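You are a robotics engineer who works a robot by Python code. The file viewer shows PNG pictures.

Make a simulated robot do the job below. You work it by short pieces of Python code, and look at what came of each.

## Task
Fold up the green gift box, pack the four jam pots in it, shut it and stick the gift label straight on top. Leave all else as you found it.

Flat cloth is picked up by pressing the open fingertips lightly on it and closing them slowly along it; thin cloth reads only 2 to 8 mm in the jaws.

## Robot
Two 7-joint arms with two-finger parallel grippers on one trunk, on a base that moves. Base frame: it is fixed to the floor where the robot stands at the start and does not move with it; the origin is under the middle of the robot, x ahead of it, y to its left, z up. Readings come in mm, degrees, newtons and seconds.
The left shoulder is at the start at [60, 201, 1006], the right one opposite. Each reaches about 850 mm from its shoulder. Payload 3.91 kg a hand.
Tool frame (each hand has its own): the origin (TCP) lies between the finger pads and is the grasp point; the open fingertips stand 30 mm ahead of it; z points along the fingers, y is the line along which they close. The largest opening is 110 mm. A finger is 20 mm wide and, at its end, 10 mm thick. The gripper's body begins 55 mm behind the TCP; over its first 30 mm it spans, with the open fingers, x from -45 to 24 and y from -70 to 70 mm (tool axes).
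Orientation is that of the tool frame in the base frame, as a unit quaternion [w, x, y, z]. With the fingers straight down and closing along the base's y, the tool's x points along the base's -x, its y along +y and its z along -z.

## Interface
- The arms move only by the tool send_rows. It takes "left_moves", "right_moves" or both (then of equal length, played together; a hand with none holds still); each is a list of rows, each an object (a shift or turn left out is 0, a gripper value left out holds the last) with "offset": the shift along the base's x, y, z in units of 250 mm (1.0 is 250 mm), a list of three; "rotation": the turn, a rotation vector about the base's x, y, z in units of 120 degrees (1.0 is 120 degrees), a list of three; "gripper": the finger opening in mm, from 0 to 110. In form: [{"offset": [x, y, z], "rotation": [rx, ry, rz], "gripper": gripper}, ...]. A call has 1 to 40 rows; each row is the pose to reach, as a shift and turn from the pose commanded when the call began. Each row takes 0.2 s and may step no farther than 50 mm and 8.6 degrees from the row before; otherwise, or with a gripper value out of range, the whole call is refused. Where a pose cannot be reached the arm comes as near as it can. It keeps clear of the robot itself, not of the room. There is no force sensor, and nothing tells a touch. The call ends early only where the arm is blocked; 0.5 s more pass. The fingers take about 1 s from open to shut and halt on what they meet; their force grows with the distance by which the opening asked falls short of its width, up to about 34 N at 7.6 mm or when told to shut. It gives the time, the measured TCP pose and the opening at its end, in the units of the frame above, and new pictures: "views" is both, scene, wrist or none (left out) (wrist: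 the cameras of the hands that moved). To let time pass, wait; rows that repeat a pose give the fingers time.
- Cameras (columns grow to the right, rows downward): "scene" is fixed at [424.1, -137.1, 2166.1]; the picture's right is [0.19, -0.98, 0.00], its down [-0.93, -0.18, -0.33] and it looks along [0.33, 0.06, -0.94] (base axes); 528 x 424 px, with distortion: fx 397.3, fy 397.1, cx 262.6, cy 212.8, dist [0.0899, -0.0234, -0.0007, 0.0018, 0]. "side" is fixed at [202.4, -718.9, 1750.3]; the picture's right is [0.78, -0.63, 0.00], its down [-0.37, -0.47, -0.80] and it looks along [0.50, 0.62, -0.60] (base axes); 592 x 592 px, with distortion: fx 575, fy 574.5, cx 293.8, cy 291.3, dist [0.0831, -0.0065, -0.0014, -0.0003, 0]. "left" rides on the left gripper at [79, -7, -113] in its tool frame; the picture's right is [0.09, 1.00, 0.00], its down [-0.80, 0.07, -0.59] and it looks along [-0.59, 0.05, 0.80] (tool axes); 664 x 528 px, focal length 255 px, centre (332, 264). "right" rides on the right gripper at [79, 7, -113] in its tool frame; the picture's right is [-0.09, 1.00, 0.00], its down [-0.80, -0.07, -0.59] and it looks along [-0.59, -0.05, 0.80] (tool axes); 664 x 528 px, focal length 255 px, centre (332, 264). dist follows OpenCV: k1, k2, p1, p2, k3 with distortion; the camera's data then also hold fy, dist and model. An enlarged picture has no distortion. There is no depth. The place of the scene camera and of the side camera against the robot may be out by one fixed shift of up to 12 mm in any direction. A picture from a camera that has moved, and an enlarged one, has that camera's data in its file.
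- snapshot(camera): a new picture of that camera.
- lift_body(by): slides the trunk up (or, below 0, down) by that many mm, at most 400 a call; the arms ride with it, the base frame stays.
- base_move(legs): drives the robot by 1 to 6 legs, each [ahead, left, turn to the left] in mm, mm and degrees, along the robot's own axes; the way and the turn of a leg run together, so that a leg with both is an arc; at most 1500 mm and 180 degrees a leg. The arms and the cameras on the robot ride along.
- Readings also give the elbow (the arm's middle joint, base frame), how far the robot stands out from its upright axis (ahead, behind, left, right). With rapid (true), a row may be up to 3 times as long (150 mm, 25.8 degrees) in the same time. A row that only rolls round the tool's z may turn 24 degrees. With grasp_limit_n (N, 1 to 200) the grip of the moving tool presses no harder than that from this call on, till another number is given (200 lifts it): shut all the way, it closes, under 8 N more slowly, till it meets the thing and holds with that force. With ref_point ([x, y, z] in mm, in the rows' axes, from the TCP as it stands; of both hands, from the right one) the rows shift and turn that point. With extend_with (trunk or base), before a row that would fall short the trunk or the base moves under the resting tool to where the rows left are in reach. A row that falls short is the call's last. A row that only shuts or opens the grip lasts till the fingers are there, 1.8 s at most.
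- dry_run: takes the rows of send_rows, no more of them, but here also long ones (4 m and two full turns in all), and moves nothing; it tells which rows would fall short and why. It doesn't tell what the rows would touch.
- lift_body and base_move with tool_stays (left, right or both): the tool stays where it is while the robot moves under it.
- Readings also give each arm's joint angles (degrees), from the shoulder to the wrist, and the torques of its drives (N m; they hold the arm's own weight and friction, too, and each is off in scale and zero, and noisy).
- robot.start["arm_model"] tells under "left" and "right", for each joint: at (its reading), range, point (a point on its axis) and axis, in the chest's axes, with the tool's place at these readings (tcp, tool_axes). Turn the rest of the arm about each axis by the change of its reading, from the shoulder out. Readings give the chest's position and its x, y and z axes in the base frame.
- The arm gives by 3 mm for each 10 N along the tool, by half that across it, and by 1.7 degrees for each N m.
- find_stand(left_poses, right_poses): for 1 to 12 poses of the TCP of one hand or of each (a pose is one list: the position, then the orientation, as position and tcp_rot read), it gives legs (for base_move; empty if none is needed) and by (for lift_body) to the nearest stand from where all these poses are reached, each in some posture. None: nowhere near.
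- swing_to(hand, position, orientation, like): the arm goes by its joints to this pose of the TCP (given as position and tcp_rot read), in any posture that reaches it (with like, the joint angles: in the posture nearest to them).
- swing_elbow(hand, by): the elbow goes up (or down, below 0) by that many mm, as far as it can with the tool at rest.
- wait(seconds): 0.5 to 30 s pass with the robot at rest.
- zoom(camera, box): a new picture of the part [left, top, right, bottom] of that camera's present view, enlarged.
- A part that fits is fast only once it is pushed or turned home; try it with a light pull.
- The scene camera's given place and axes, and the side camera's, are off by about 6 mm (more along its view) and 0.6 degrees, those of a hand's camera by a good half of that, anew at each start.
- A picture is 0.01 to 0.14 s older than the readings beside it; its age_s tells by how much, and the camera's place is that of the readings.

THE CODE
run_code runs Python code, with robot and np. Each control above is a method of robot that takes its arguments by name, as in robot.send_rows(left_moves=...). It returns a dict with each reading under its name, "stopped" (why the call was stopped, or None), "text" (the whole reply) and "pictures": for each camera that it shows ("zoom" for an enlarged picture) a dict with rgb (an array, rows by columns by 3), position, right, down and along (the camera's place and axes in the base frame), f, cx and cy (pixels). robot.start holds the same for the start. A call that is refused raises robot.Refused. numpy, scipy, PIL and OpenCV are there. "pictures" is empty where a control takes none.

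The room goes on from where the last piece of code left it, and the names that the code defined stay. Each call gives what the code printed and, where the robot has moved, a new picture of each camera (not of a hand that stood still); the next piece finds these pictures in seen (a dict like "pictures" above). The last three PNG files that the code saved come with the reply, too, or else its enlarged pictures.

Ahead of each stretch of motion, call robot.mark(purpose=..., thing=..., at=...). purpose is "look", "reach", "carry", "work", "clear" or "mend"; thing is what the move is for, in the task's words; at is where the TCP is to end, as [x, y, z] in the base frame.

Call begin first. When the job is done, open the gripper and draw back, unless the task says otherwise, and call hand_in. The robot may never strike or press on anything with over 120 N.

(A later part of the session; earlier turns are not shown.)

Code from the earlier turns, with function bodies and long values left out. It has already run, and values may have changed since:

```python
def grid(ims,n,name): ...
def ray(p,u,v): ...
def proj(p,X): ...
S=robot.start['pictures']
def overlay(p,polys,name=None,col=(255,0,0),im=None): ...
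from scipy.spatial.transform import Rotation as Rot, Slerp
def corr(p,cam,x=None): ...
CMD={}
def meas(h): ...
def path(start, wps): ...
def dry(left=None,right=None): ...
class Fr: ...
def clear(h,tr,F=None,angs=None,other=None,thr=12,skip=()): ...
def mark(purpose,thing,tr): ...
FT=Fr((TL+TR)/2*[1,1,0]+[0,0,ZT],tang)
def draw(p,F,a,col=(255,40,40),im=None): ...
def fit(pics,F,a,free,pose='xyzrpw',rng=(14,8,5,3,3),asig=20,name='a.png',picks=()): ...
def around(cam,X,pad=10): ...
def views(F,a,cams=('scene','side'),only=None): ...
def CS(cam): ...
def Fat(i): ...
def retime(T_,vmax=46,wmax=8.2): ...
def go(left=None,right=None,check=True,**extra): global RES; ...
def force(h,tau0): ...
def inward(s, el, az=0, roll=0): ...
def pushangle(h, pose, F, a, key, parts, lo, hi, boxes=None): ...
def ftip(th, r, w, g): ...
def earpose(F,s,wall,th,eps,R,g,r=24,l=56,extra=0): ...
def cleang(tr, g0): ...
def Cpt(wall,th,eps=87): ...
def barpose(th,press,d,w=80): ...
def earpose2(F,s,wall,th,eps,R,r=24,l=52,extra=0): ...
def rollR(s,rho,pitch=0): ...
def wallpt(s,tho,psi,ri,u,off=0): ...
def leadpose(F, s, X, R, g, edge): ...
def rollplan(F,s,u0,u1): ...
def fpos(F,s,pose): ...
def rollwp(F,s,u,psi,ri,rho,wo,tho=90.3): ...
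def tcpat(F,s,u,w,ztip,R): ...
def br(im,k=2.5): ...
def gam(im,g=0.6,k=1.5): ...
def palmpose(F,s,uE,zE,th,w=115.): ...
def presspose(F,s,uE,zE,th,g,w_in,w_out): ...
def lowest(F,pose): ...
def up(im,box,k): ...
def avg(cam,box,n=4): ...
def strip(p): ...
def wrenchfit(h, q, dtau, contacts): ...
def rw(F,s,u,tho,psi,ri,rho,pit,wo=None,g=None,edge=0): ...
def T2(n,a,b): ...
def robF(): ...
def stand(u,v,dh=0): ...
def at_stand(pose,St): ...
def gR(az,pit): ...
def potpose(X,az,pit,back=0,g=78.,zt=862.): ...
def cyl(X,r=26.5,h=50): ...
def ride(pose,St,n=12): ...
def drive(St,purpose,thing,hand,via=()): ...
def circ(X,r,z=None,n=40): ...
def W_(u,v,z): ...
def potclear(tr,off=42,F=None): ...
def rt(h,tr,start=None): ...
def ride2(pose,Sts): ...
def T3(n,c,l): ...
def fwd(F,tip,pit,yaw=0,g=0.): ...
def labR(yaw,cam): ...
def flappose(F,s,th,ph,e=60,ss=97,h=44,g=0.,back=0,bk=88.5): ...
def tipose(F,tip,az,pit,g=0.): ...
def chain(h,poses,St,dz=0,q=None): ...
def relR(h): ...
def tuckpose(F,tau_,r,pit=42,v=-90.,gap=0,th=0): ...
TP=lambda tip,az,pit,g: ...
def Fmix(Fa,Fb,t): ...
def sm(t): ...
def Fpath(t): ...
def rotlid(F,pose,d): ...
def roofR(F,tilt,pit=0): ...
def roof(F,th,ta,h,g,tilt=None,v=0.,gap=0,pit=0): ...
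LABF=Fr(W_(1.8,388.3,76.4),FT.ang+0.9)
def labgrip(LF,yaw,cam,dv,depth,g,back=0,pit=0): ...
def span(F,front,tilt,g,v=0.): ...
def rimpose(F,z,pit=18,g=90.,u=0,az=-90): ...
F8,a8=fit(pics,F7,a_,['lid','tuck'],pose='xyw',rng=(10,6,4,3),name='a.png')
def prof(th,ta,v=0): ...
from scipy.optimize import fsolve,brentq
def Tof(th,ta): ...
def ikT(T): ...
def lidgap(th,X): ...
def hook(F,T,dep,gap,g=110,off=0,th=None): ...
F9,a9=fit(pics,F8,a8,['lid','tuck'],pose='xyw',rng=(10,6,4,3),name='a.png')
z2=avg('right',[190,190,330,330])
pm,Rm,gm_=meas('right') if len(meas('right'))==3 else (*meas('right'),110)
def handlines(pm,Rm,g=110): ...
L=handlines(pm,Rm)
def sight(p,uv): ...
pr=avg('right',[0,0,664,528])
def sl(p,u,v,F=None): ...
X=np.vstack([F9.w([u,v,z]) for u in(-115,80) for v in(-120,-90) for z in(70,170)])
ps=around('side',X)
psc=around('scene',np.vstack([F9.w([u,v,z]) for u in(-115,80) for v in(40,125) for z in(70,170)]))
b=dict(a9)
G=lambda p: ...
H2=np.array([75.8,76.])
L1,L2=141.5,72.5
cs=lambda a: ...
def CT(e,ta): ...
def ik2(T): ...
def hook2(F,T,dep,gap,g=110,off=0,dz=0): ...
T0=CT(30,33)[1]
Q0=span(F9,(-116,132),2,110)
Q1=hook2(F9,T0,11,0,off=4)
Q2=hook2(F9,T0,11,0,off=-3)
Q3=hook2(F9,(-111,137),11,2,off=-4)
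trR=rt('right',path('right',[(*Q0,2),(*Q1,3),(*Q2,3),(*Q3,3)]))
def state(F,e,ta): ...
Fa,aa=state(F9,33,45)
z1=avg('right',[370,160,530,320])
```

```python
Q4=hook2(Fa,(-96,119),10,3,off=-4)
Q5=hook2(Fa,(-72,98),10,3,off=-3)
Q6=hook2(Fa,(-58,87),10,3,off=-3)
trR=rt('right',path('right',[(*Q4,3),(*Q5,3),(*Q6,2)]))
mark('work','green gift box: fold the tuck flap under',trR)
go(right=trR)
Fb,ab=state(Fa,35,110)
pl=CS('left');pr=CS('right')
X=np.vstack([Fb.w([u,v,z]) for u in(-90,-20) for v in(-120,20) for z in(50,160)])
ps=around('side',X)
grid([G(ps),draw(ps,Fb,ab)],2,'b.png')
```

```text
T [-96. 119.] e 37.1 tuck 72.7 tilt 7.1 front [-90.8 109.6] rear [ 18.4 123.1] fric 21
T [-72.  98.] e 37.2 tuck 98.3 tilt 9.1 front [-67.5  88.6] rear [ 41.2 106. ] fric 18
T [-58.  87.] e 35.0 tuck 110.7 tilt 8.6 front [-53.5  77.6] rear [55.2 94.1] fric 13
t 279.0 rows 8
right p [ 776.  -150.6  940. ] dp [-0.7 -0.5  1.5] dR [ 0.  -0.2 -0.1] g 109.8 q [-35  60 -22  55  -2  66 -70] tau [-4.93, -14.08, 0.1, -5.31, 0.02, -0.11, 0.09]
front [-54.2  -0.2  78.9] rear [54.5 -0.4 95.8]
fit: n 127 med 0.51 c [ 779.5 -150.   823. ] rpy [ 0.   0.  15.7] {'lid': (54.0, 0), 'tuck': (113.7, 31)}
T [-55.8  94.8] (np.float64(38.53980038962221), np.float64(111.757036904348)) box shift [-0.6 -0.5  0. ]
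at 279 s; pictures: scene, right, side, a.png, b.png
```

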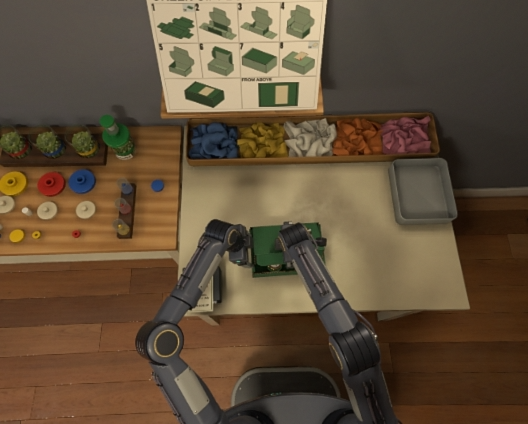

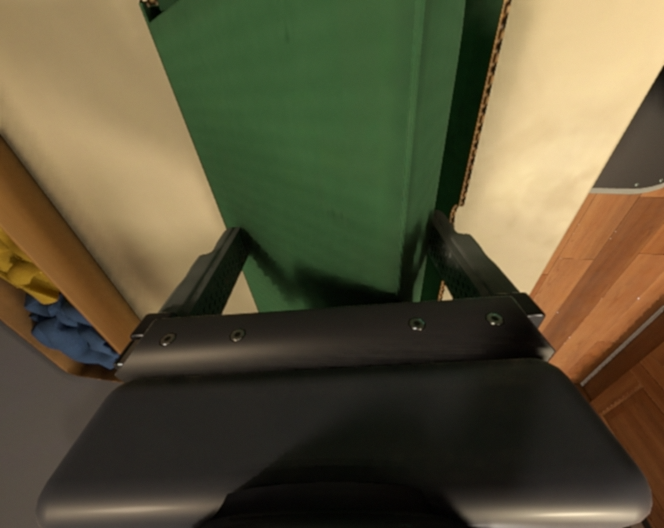

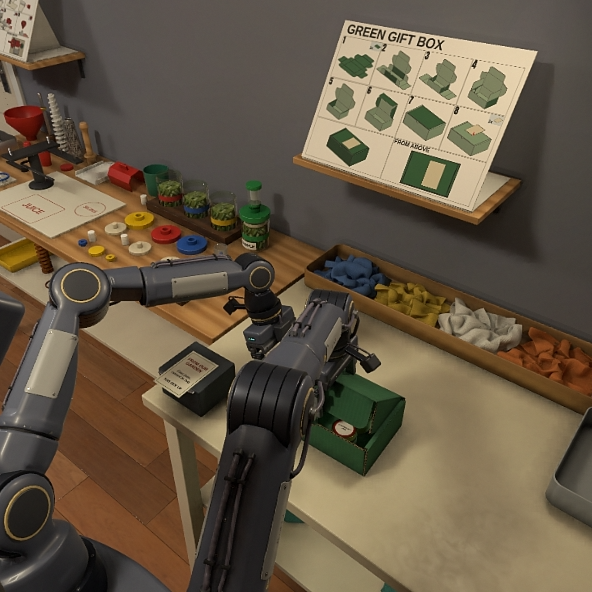

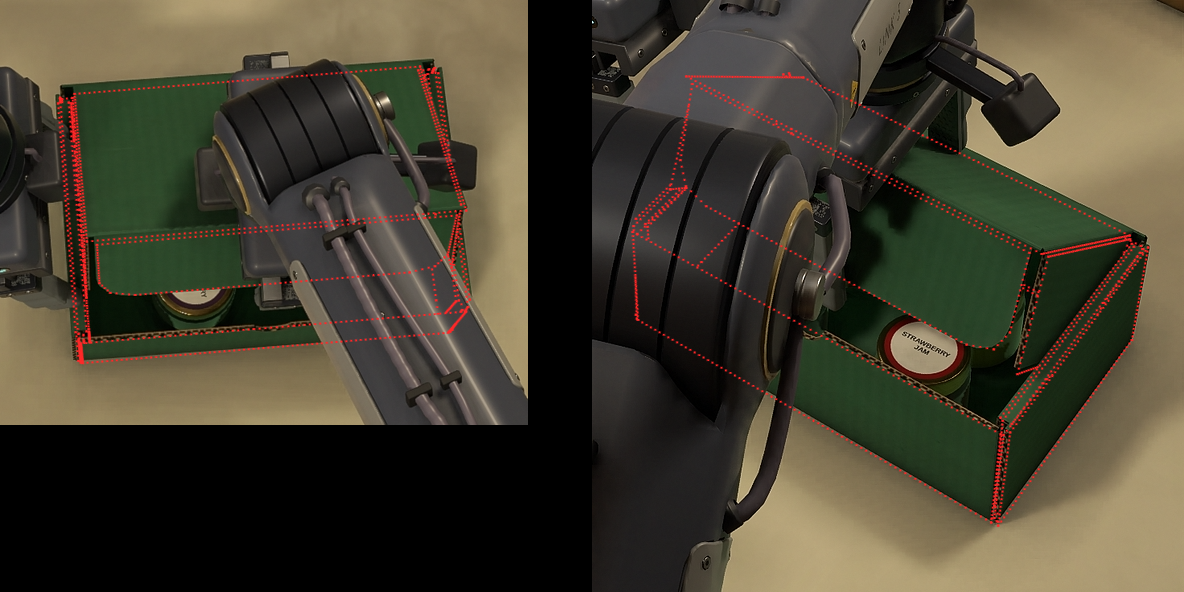

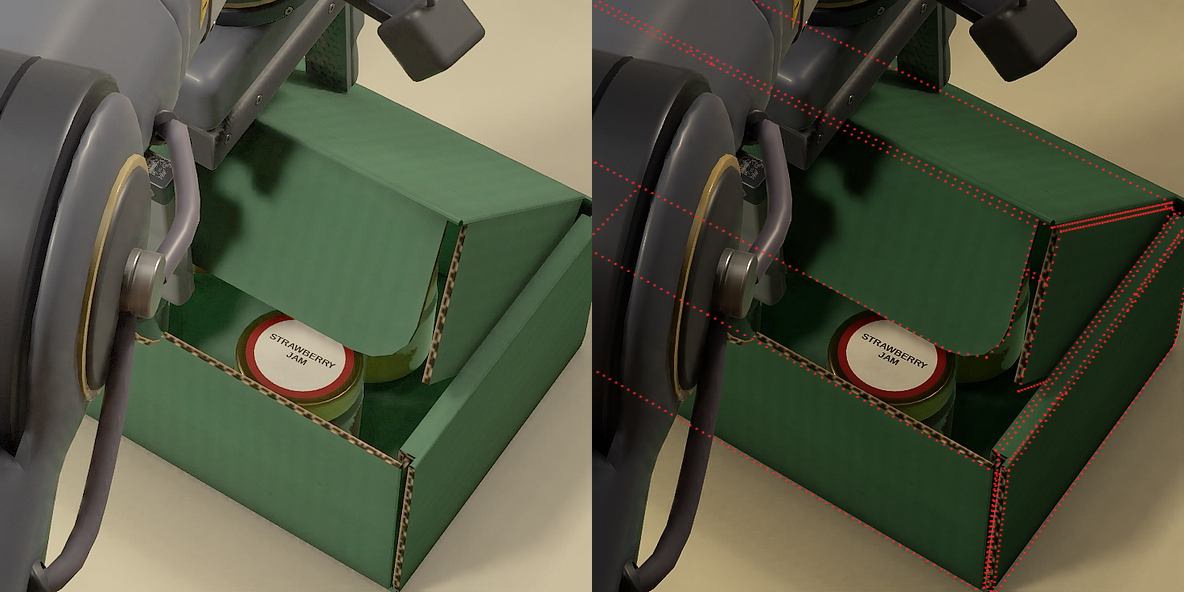

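```python
Fc=Fr(F8.c,F8.ang) if hasattr(F8,'ang') else F8
Q7=hook2(Fb,(-55,67),16,2,off=0)
def leftlid(F,e,press=0,s=131.,v=82,pit=18):
    P=H2+s*cs(180-e);return tipose(F,[P[0]+55,v,P[1]+10*np.sin(np.radians(pit))-press],-90,pit,90.)
trR=rt('right',path('right',[(*Q7,4)]))
wl=[(*tipose(Fb,[2,126,110],-90,18,90.),2),(*tipose(Fb,[8,116,152],-90,18,90.),2),(*tipose(Fb,[13,88,152],-90,18,90.),2),(*leftlid(Fb,26.5,0),2),(*leftlid(Fb,23.5,2),2)]
trL=[CMD['left']]*len(trR)+rt('left',path('left',wl))
trR=trR+[trR[-1]]*(len(trL)-len(trR))
ang=dict(ab);ang['lid']=64.5;ang['tuck']=114
clear('left',trL[5:],Fb,ang,other=('right',trR[5:]),thr=30)
clear('right',trR[3:4],Fb,ang,thr=12)
dry(left=trL,right=trR);
```

```text
T [-55.  67.] e 26.6 tuck 113.2 tilt 19.8 front [-49.6  51.9] rear [53.9 89.2] fric 16
left near: tipB-lid -4@8, tipB-flL 7@1, midB-tuck 8@8, midB-lid 8@8, tipB-tuck 8@8, midB-flL 14@8, tipA-flL 23@0, tipA-lid 23@0
right near: tipA-tuck 1@0, body-tuck 2@0, body-lid 2@0, midA-tuck 2@0, midA-front 2@0, tipB-lid 3@0, tipA-front 9@0
left 14 rows, max step (np.float64(26.8), np.float64(0.1))
right 14 rows, max step (np.float64(5.5), np.float64(3.5))
every row is in reach
at 279 s; pictures: scene, side
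```

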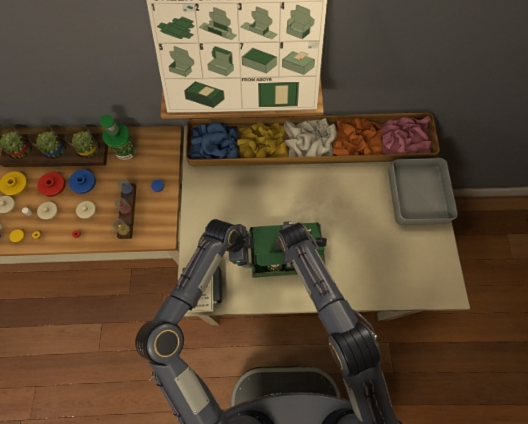

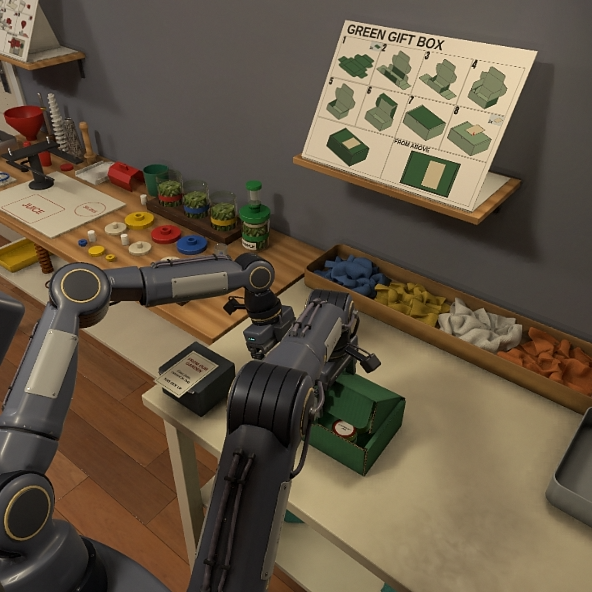

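```python
mark('work','green gift box: put the tuck flap inside the front wall and press the lid',trL)
go(left=trL,right=trR)
Fd,ad=state(Fb,24,113)
X=np.vstack([Fb.w([u,v,z]) for u in(-90,-20) for v in(-120,20) for z in(50,160)])
ps=around('side',X)
grid([G(ps),draw(ps,Fd,ad)],2,'b.png')
```

```text
t 282.1 rows 14
left p [764.1 -60.7 984. ] dp [-1.1 -1.5  3.1] dR [-0.1  0.7 -0.3] g 90.2 q [  9  56  45  53 -38  83 -60] tau [-7.89, -10.1, 2.39, -3.75, 0.02, -0.71, 0.05]
right p [ 771.7 -151.7  920.3] dp [-0.1  0.5 -1.5] dR [ 0.1 -0.1 -0.1] g 109.7 q [-40  55 -26  71  -6  46 -66] tau [-4.87, -16.18, -0.35, -7.61, -0.17, -0.27, -0.03]
front [-49.5   0.6  50.4] rear [53.9  0.4 87.8]
fit: n 110 med 0.48 c [ 779.7 -150.8  823. ] rpy [ 0.   0.  15.6] {'lid': (67.9, 0), 'tuck': (116.2, 13)}
T [-54.1  62.4] (np.float64(24.595222767487318), np.float64(113.61091985238886)) box shift [-0.6 -1.4  0. ]
at 282 s; pictures: scene, right, left, side, a.png, b.png
```

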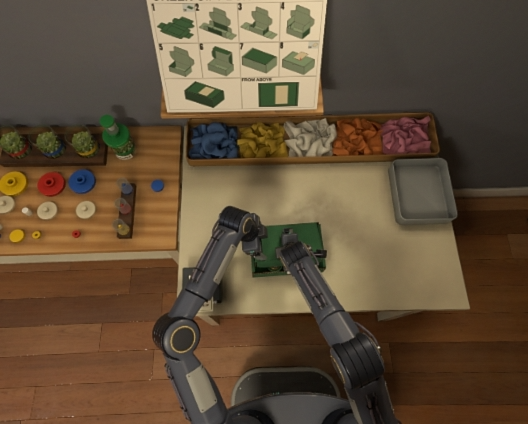

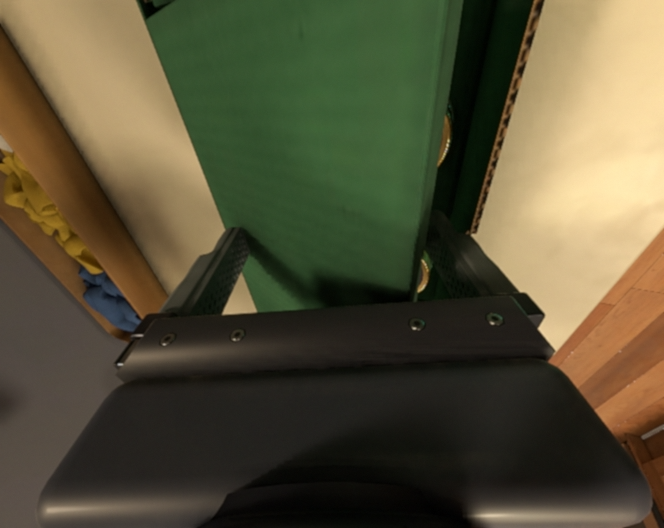

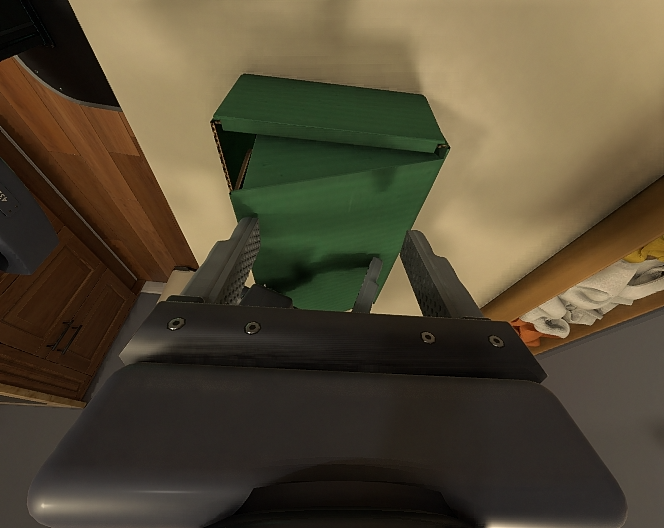

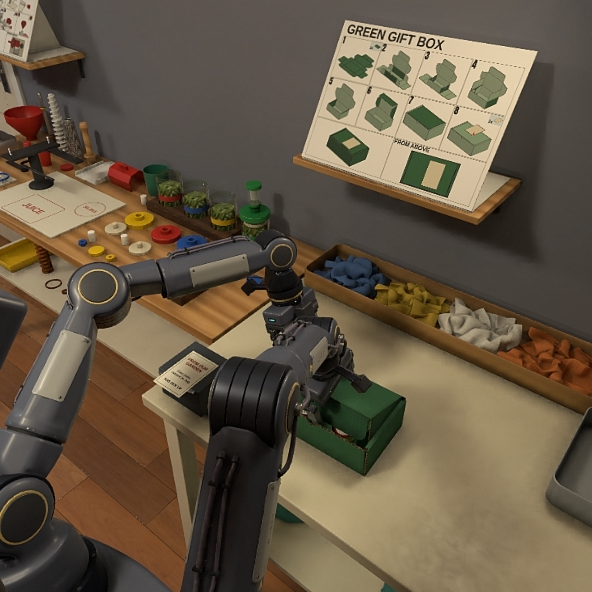

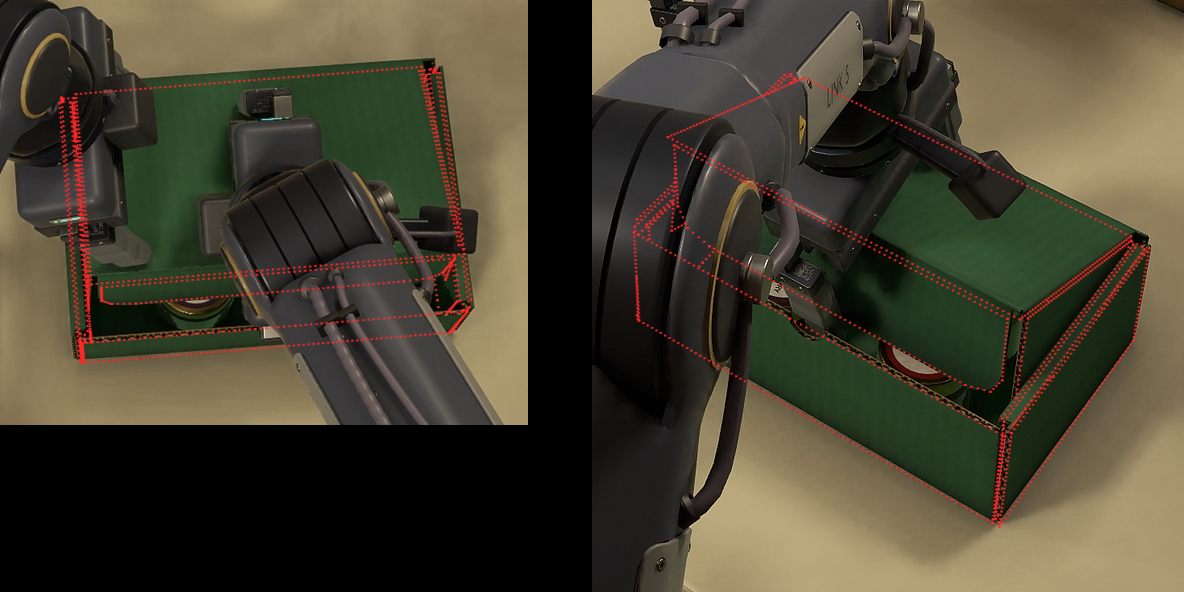

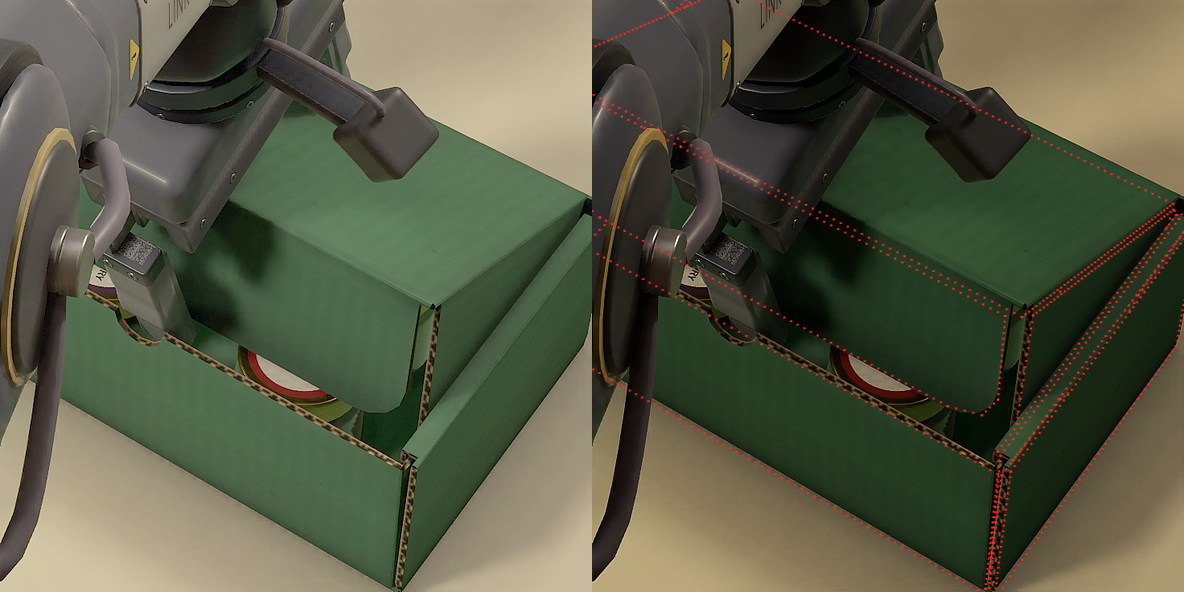

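```python
wr=[(*span(Fb,(-54,66),19.8,110),2),(*span(Fb,(-61,83),19.8,110),2),(*span(Fb,(-84,108),19.8,110),2),(*span(Fb,(-112,138),19.8,110,v=-12),2)]
trR=rt('right',path('right',wr))
trL=[CMD['left']]*4+path('left',[(*leftlid(Fb,20.5,2),4)])
mark('clear','green gift box: draw the finger out from behind the front wall',trR)
go(left=trL,right=trR)
Fe,ae=state(Fb,21,97)
X=np.vstack([Fb.w([u,v,z]) for u in(-90,-20) for v in(-120,20) for z in(50,160)])
ps=around('side',X)
grid([G(ps),draw(ps,Fe,ae)],2,'b.png')
```

```text
t 284.2 rows 8
left p [762.4 -61.5 976. ] dp [-0.3 -1.6  1.5] dR [-0.2  0.1 -0.1] g 89.9 q [ 10  55  45  55 -38  81 -60] tau [-7.68, -10.34, 2.35, -4.25, 0.01, -0.12, -0.03]
right p [ 713.4 -182.4 1007. ] dp [-1.6 -1.8 -0.9] dR [ 0.2  0.2 -0.2] g 109.5 q [-49  41 -29  81  -8  52 -64] tau [-3.69, -11.5, 0.13, -7.03, -0.13, -0.18, -0.01]
front [-114.1  -13.   137.2] rear [-10.5 -13.5 174.3]
fit: n 93 med 0.33 c [ 781.4 -150.6  823. ] rpy [ 0.   0.  16.4] {'lid': (71.5, 0), 'tuck': (102.4, 14)}
T [-69.5  54.9] (np.float64(20.775091096588255), np.float64(100.42625070964651)) box shift [ 1.  -1.6  0. ]
at 284 s; pictures: scene, right, left, side, a.png, b.png
```

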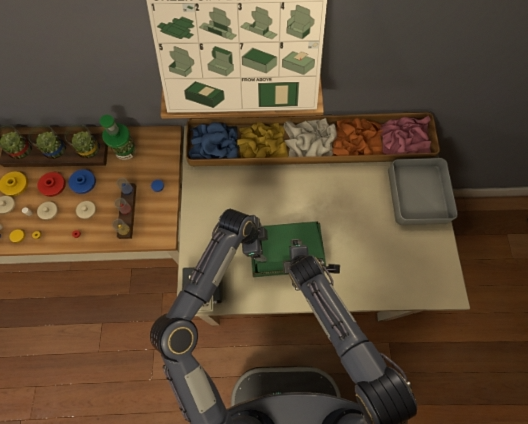

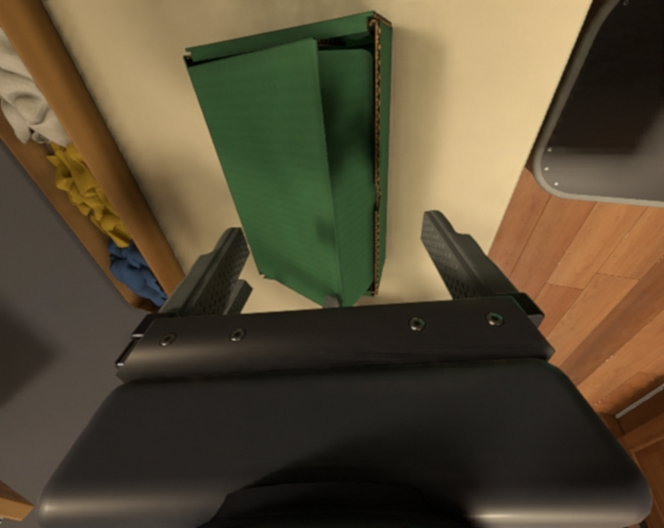

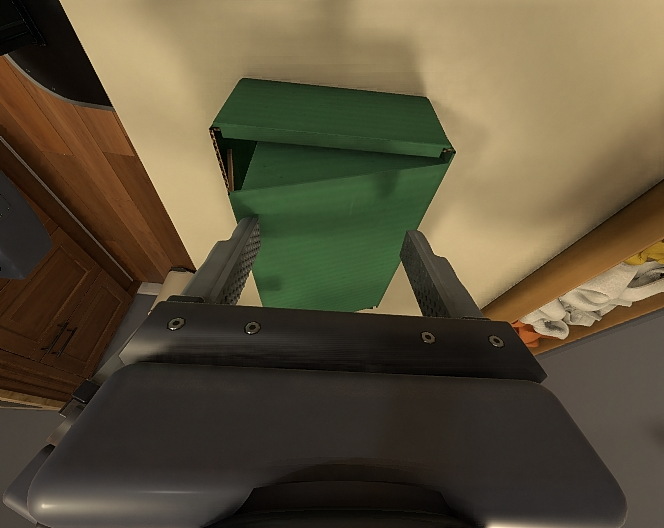

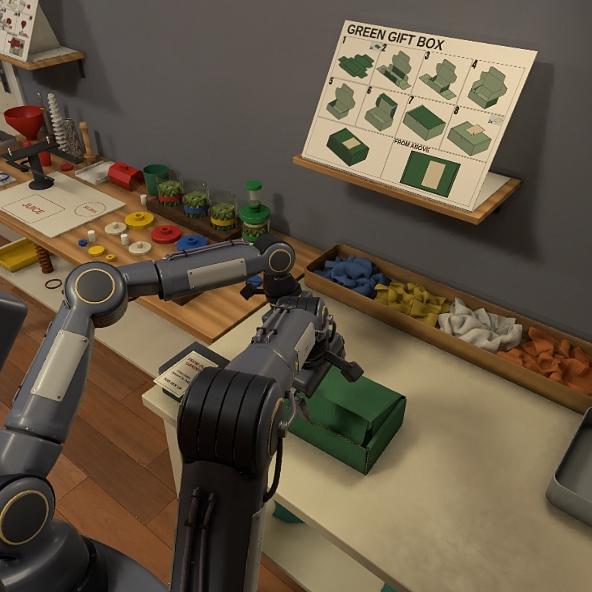

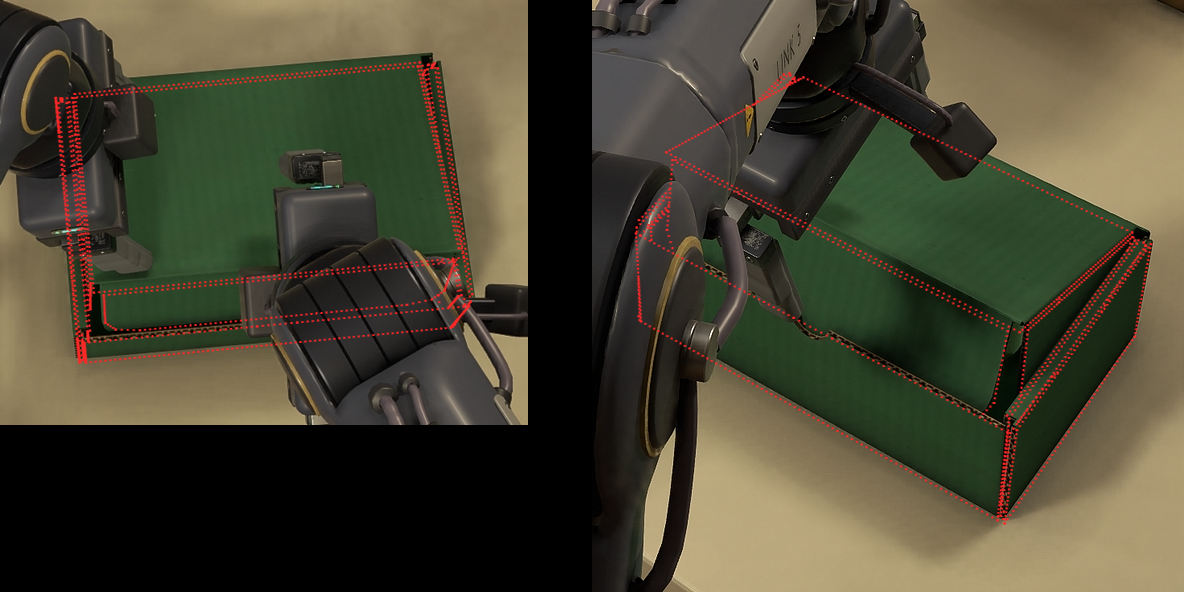

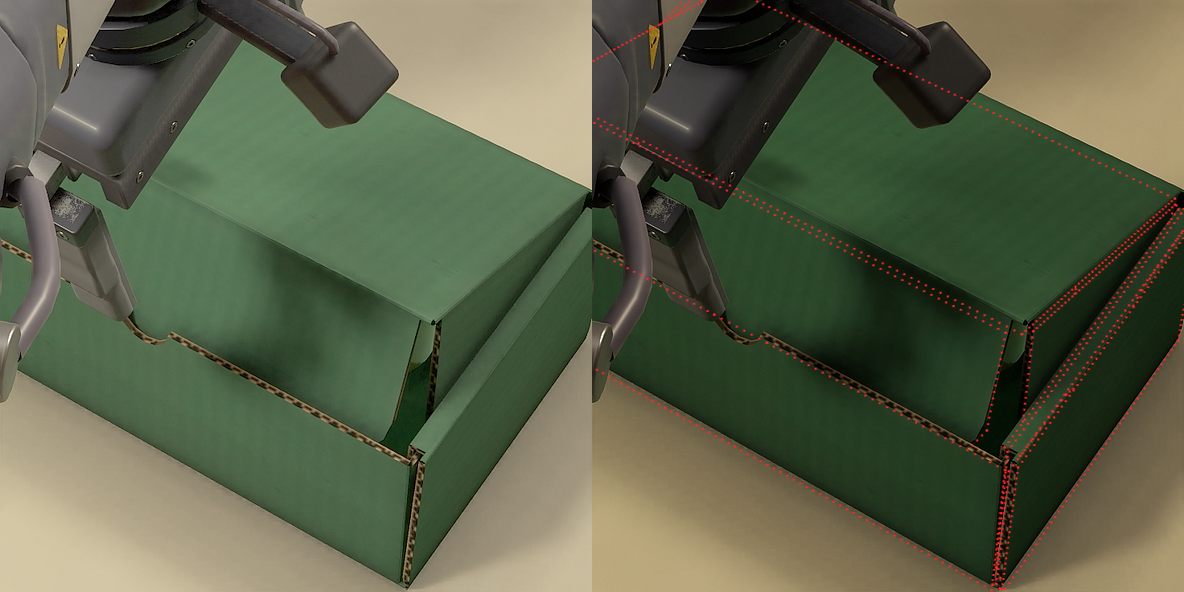

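```python
FB_=Fe
LIDF=Fr(np.ravel(FB_.w([-57,0,76+12])),FB_.ang)
print(FT.l(robF().c),robF().ang-FT.ang)
for back in(0,70,130):
    St=stand(-417-back,101,-0.7)
    for cam in('right','left'):
        for yaw in(-15,-30,-45):
            print('back',back,cam,yaw)
            up_=tipose(FB_,[0,110,190],-90,18,90);up_=(up_[0]+St.c-robF().c,up_[1],up_[2])
            chain('left',[('up',up_),('pre',labgrip(LABF,yaw,cam,0,16,30,back=40)),('place',labgrip(LIDF,yaw,cam,0,16,0))],St)
```

```text
[-416.9  101.2 -820.2] -0.6904372895358897
back 0 right -15
   left up [  8  49  40  51 -31  88 -63] err 0 step 0
   left pre [126 100  79 141  45  -7 -78] err 0 step 14
   left place [ 35  98  65 119 -20 -78  -3] err 0 step 14
back 0 right -30
   left up [  8  49  40  51 -31  88 -63] err 0 step 0
   left pre [112  59  61 129  62  36 -79] err 0 step 12
   left place [  21   64   35  119  159   68 -137] err 0 step 20
back 0 right -45
   left up [  8  49  40  51 -31  88 -63] err 0 step 0
   left pre [ 98  49  48 116  51  56 -63] err 0 step 10
   left place [  32   64   40  115  137   46 -127] err 0 step 15
back 0 left -15
   left up [  8  49  40  51 -31  88 -63] err 0 step 0
   left pre [  62   39    1  141  -73  -85 -111] err 0 step 20
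   left place [   1   64   24  119    2  -87 -131] err 0 step 8
back 0 left -30
   left up [  8  49  40  51 -31  88 -63] err 0 step 0
   left pre [ 122  108   94  129  -58   33 -151] err 0 step 20
   left place [  21   64   35  119  -21  -68 -137] err 0 step 25
back 0 left -45
   left up [  8  49  40  51 -31  88 -63] err 0 step 0
   left pre [ 113  106  100  116  -44   51 -161] err 0 step 16
   left place [  35   66   43  115  -42  -44 -130] err 0 step 22
back 70 right -15
   left up [  8  49  40  51 -31  88 -63] err 0 step 0
   left pre [110 105  85 134  33 -16 -67] err 0 step 13
   left place [ 32  97  68 106 -17 -67  -1] err 0 step 8
back 70 right -30
   left up [  8  49  40  51 -31  88 -63] err 0 step 0
   left pre [103  71  70 122  58  22 -73] err 0 step 11
   left place [ 44 106  80 106 -11 -39 -21] err 0 step 12
back 70 right -45
   left up [  8  49  40  51 -31  88 -63] err 0 step 0
   left pre [ 90  56  54 107  49  48 -56] err 0 step 9
   left place [ 49 110  89 100  32 -19 -66] err 0 step 17
back 70 left -15
   left up [  8  49  40  51 -31  88 -63] err 0 step 0
   left pre [  40   40   -7  134  -59  -86 -102] err 0 step 25
   left place [  -7   62   12  106    3  -74 -121] err 0 step 7
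back 70 left -30
   left up [  8  49  40  51 -31  88 -63] err 0 step 0
   left pre [ 108  105   94  122  -65   26 -144] err 0 step 21
   left place [  19   65   34  106  -22  -57 -132] err 0 step 22
back 70 left -45
   left up [  8  49  40  51 -31  88 -63] err 0 step 0
   left pre [ 101  104  100  107  -46   46 -160] err 0 step 14
   left place [  33   70   47  100  -48  -33 -123] err 0 step 15
back 130 right -15
   left up [  8  49  40  51 -31  88 -63] err 0 step 0
   left pre [ 97 106  88 125  27 -19 -61] err 0 step 13
   left place [ 29  96  70  93 -16 -57   1] err 0 step 7
back 130 right -30
   left up [  8  49  40  51 -31  88 -63] err 0 step 0
   left pre [ 94  76  73 113  53  16 -66] err 0 step 9
   left place [ 39 108  86  92  -6 -31 -27] err 0 step 8
back 130 right -45
   left up [  8  49  40  51 -31  88 -63] err 0 step 0
   left pre [ 82  61  56  98  46  44 -50] err 0 step 8
   left place [ 42 105  88  86  43 -11 -72] err 0 step 7
back 130 left -15
   left up [  8  49  40  51 -31  88 -63] err 0 step 0
   left pre [ 30  42 -10 125 -51 -82 -95] err 0 step 27
   left place [ -11   64    5   93    4  -64 -115] err 0 step 6
back 130 left -30
   left up [  8  49  40  51 -31  88 -63] err 0 step 0
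   left pre [  97  104   95  113  -68   22 -140] err 0 step 21
   left place [  17   68   34   92  -25  -47 -127] err 0 step 19
back 130 left -45
   left up [  8  49  40  51 -31  88 -63] err 0 step 0
   left pre [  90  103  101   98  -46   45 -160] err 0 step 13
   left place [  32   78   54   86  -58  -22 -117] err 0 step 9
at 284 s; pictures: none, as the robot has not moved
```

```python
Fq=Fr(Fb.c+(Fe.c-Fb.c)*0.0,Fb.ang)
wl=[(*leftlid(Fq,15,2),2),(*leftlid(Fq,8,3),2),(*leftlid(Fq,2,4),2),(*leftlid(Fq,0,8),2)]
trL=rt('left',path('left',wl))
RW=tipose(Fe,[-50,-250,160],90,0,20.)
print(np.round(Fe.R.T@RW[1],2),np.round(Fe.R.T@CMD['right'][1],2))
trR=rt('right',path('right',[(*RW,9)]))
clear('right',trR,Fe,ae,other=('left',trL),thr=25)
mark('work','green gift box: press the lid shut',trL)
assert Rot.from_matrix(RW[1]@CMD['right'][1].T).magnitude()<0.6
go(left=trL,right=trR)
ae2=dict(ae);ae2['lid']=91;ae2['tuck']=90
Ff,af=fit(views(Fe,ae2),Fe,ae2,['back','front'],pose='xyw',rng=(8,5,3,3),name='a.png')
print(Fq.l(meas('left')[0]+30*meas('left')[1][:,2]))
X=np.vstack([Ff.w([u,v,z]) for u in(-80,80) for v in(-122,122) for z in(0,80)])
ps=around('side',X);psc=around('scene',X)
grid([G(ps),G(psc)],2,'b.png')
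```

```text
[[ 0. -1.  0.]
 [-1.  0.  0.]
 [ 0.  0. -1.]] [[-0.  -0.9  0.3]
 [-1.   0.  -0. ]
 [ 0.  -0.3 -0.9]]
right near: 
t 286.9 rows 9
left p [754.1 -63.8 927.3] dp [-0.6 -1.6  4.7] dR [ 0.1 -0.4 -0.1] g 89.3 q [ 13  56  43  64 -39  72 -59] tau [-5.76, -8.86, 1.04, -3.9, -0.31, -0.4, 0.15]
right p [ 802.6 -402.4 1013.1] dp [-1.3  2.2  0.1] dR [ 0.1  0.1 -0.1] g 19.5 q [-17  42 -26  59  -3  81 -97] tau [-5.38, -13.74, 0.19, -6.82, -0.05, 0.12, 0.04]
fit: n 78 med 0.70 c [ 781.5 -150.4  823. ] rpy [ 0.   0.  15.7] {'back': (91.2, 0), 'front': (87.6, 48)}
[-1.  80.6 75.8]
at 287 s; pictures: scene, right, left, side, a.png, b.png
```

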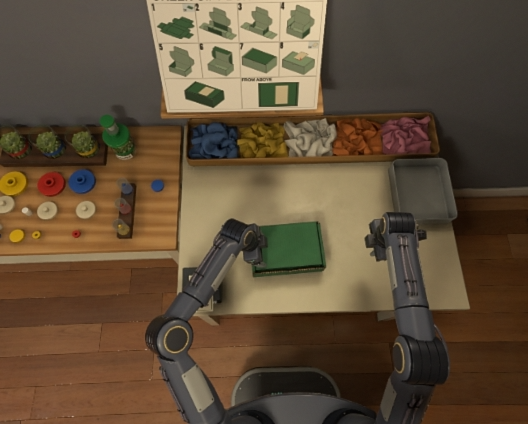

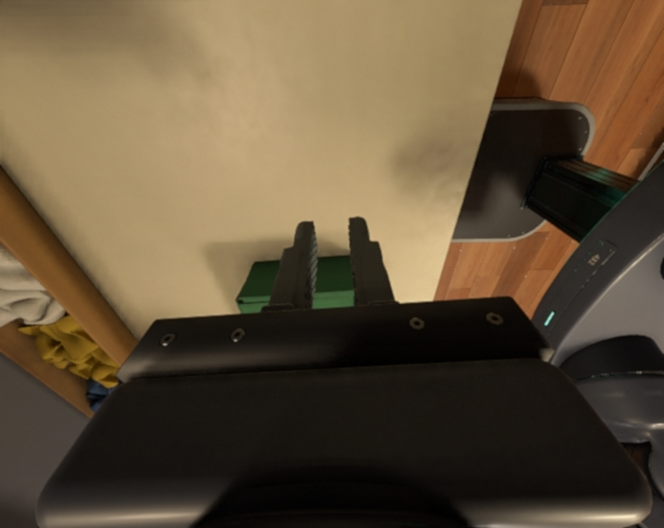

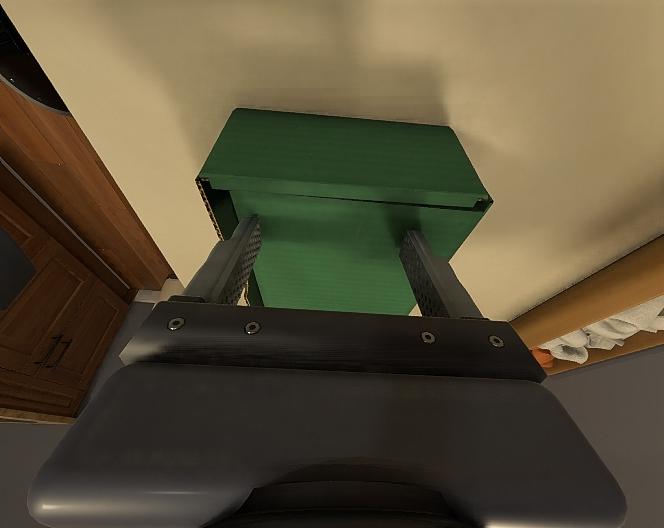

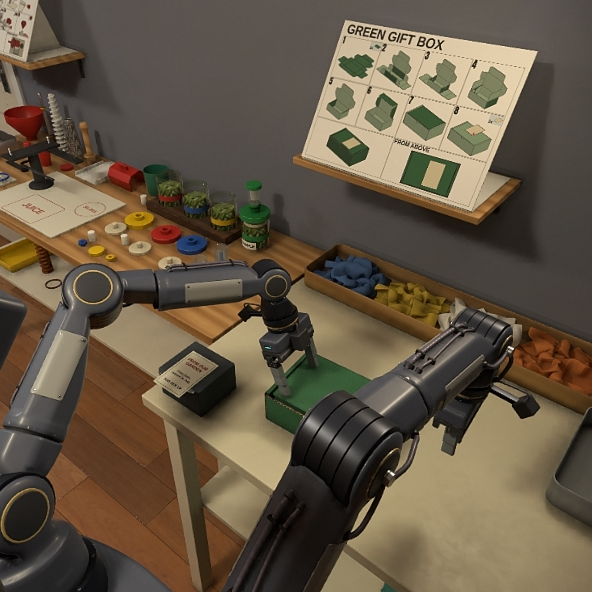

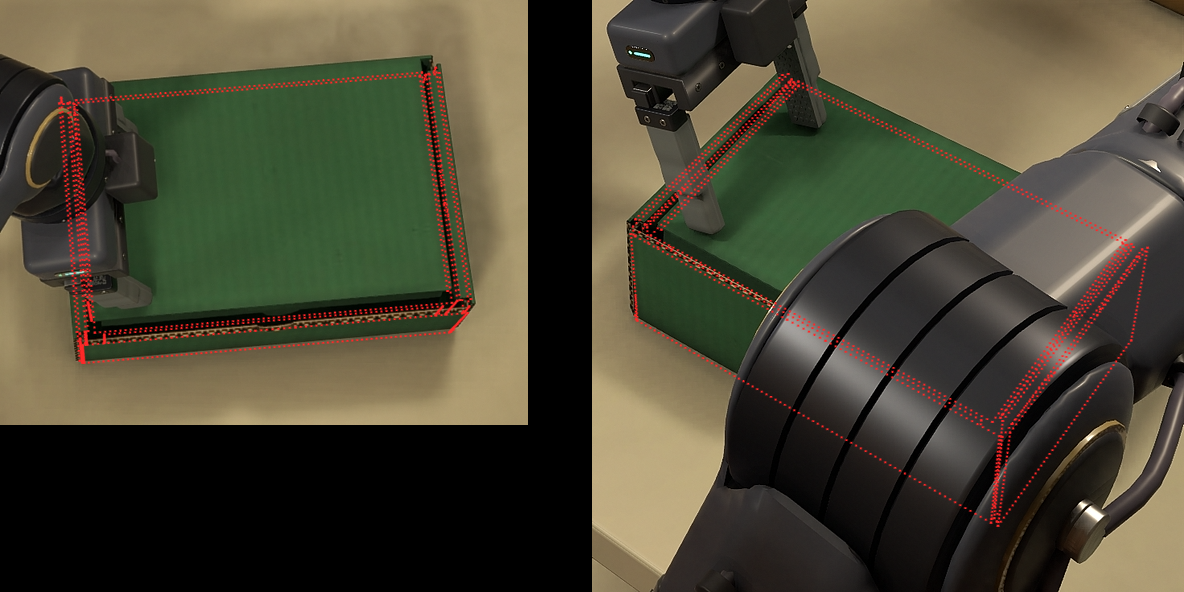

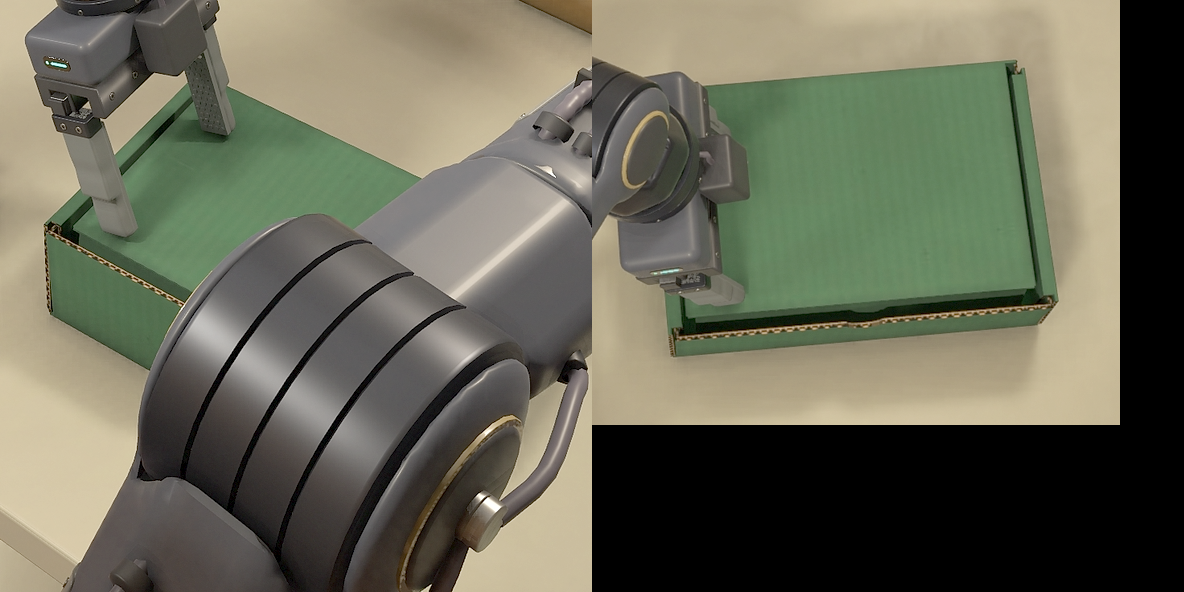

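```python
zl=avg('left',[180,95,340,260]);zr=avg('left',[380,100,510,260]);zR=avg('right',[225,240,375,320])
sc=avg('scene',[290,215,335,280],6)
b=dict(af);b.update(back=84,front=87.6,lid=98,tuck=80)
grid([G(zl),G(zr),G(zR),G(sc)],2,'a.png')
grid([draw(zl,Ff,b),draw(zr,Ff,b),draw(zR,Ff,b),draw(sc,Ff,b)],2,'b.png')
```

```text
at 287 s; pictures: a.png, b.png
```

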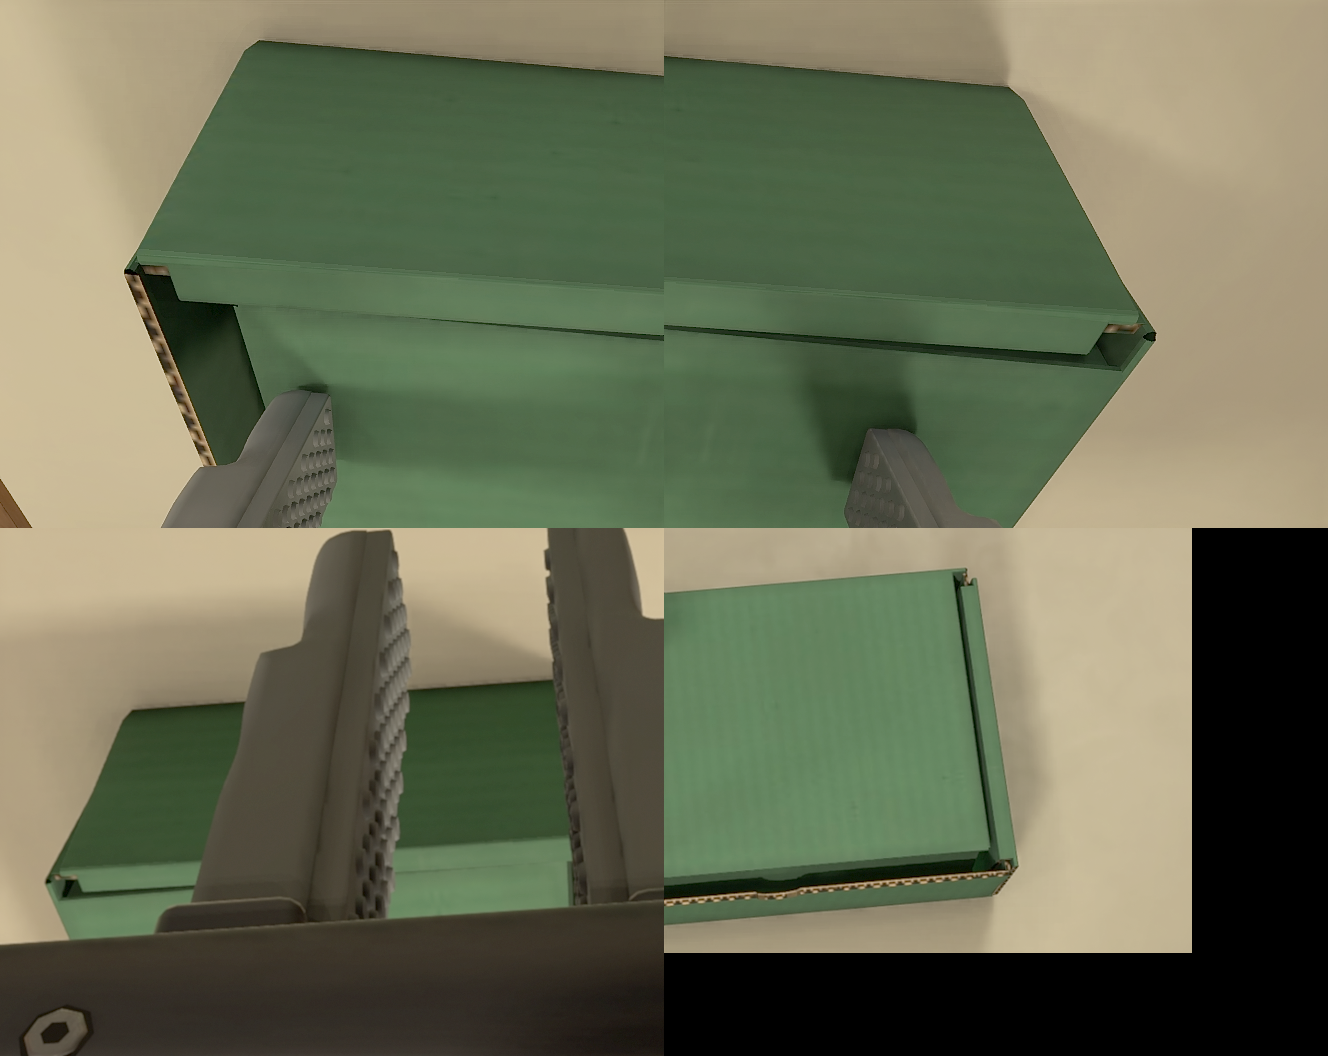

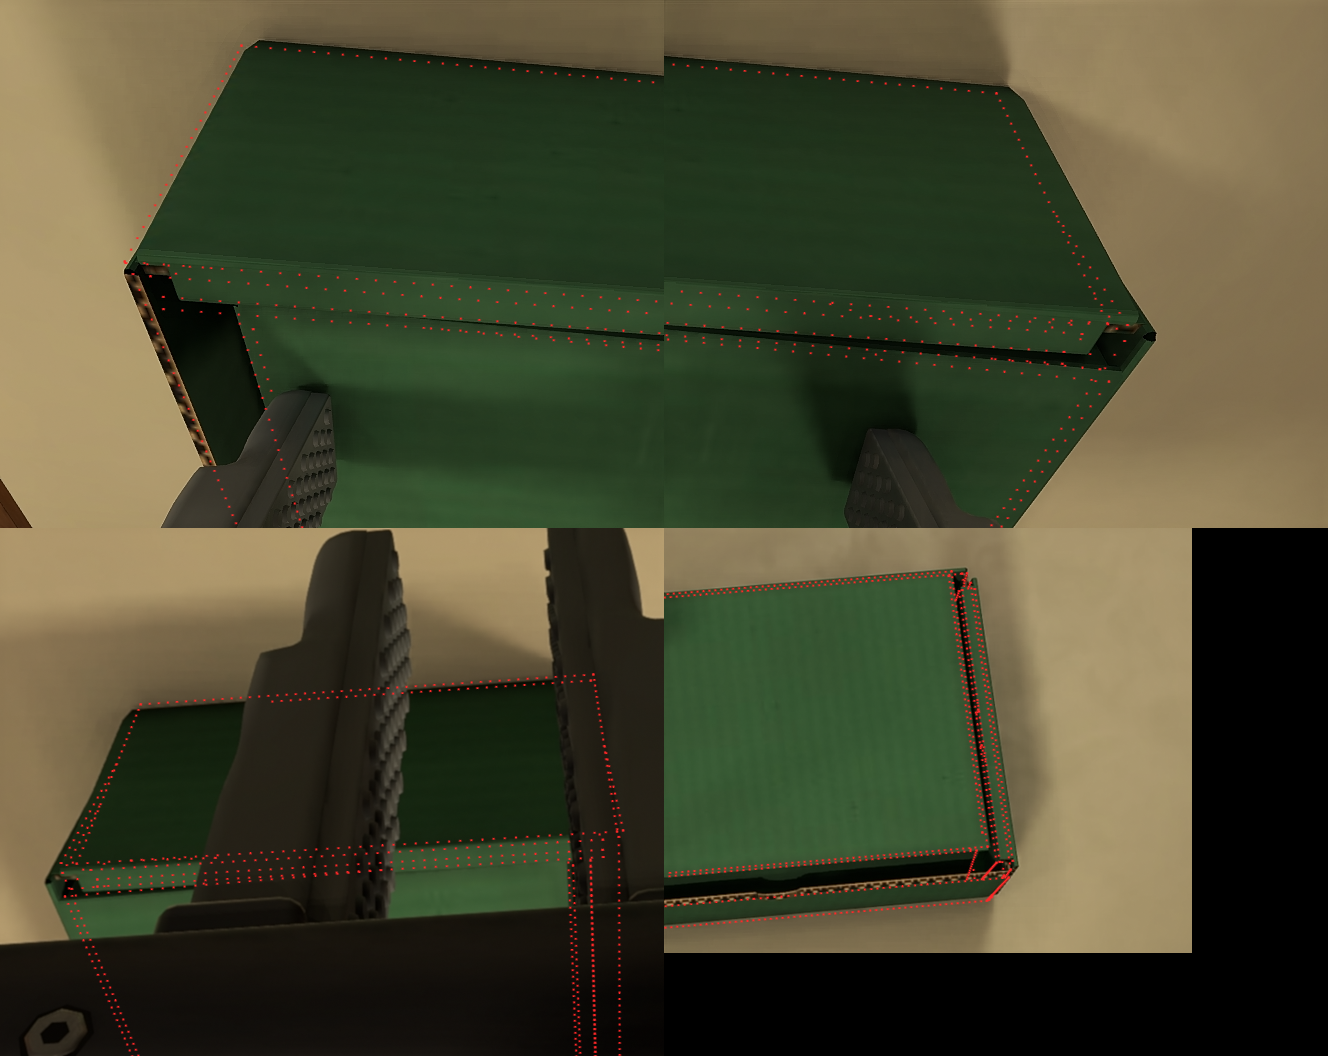

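```python
def oz(p,u,v,z,F):
    o,d=ray(p,u,v);o=np.ravel(F.l(o));d=F.R.T@d;return o+d*(z-o[2])/d[2]
for nm,p,u,v,z in[('side front top',zl,138,252,74),('side front bottom',zl,245,50,1),('floor corner f',zl,259,41,-2),('front outer top',zl,124,270,73.6),('front inner top',zl,140,275,73.6),('front inner top2',zl,215,463,73.6),('rim in front',zl,180,300,75),('lid front',zl,237,305,72),('lid front2',zl,264,405,72),
  ('side back top',zr,473,316,74),('side back bottom',zr,360,100,1),('floor corner b',zr,346,88,-2),('back outer top',zr,492,337,75),('back outer top2',zr,351,526,76),('rim in back',zr,424,353,75)]:
    print(nm,oz(p,u,v,z,Ff))
X=np.vstack([Ff.w([u,v,z]) for u in(-80,80) for v in(-122,122) for z in(0,80)])
sh=avg('scene',[225,70,315,115],6)
grid([G(sh)],1,'a.png')
```

```text
side front top [-72.3 120.7  74. ]
side front bottom [-73.6 119.1   1. ]
floor corner f [-71.2 119.8  -2. ]
front outer top [-75.9 116.8  73.6]
front inner top [-73.7 116.   73.6]
front inner top2 [-73.9  69.4  73.6]
rim in front [-67.9 112.7  75. ]
lid front [-60. 110.  72.]
lid front2 [-60.6  86.   72. ]
side back top [ 79.1 120.6  74. ]
side back bottom [ 80.5 119.    1. ]
floor corner b [ 77.8 119.9  -2. ]
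back outer top [ 83.9 117.5  75. ]
back outer top2 [83.5 66.3 76. ]
rim in back [ 74.6 113.2  75. ]
at 287 s; pictures: a.png
```

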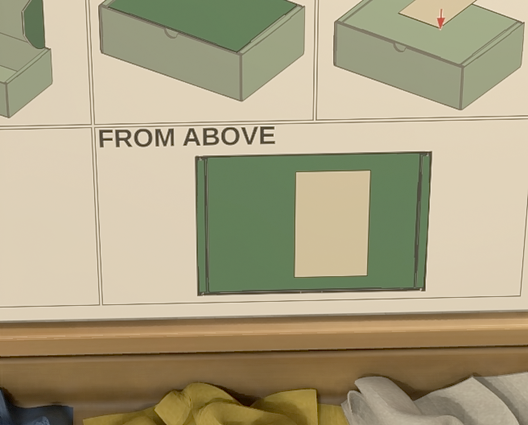

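```python
X=np.vstack([FT.w([u,v,z]) for u in(-5,150) for v in(322,456) for z in(0,80)])
def aavg(cam,X,pad=6,n=5):
    p=corr(S[cam],cam);uv=proj(p,X);lo=uv.min(0)-pad;hi=uv.max(0)+pad
    return avg(cam,[int(max(0,lo[0])),int(max(0,lo[1])),int(np.ceil(hi[0])),int(np.ceil(hi[1]))],n)
d1=aavg('side',X);d2=aavg('scene',X)
def labpoly(LF): return [np.vstack([LF.w([u,v,0]) for u,v in[(0,-38),(0,38),(114,38),(114,-38),(0,-38)]])]
s1=avg('side',[325,120,505,215],5)
grid([G(d1),overlay(d1,labpoly(LABF)),overlay(d2,labpoly(LABF)),s1['rgb']],2,'a.png')
```

```text
at 287 s; pictures: a.png
```

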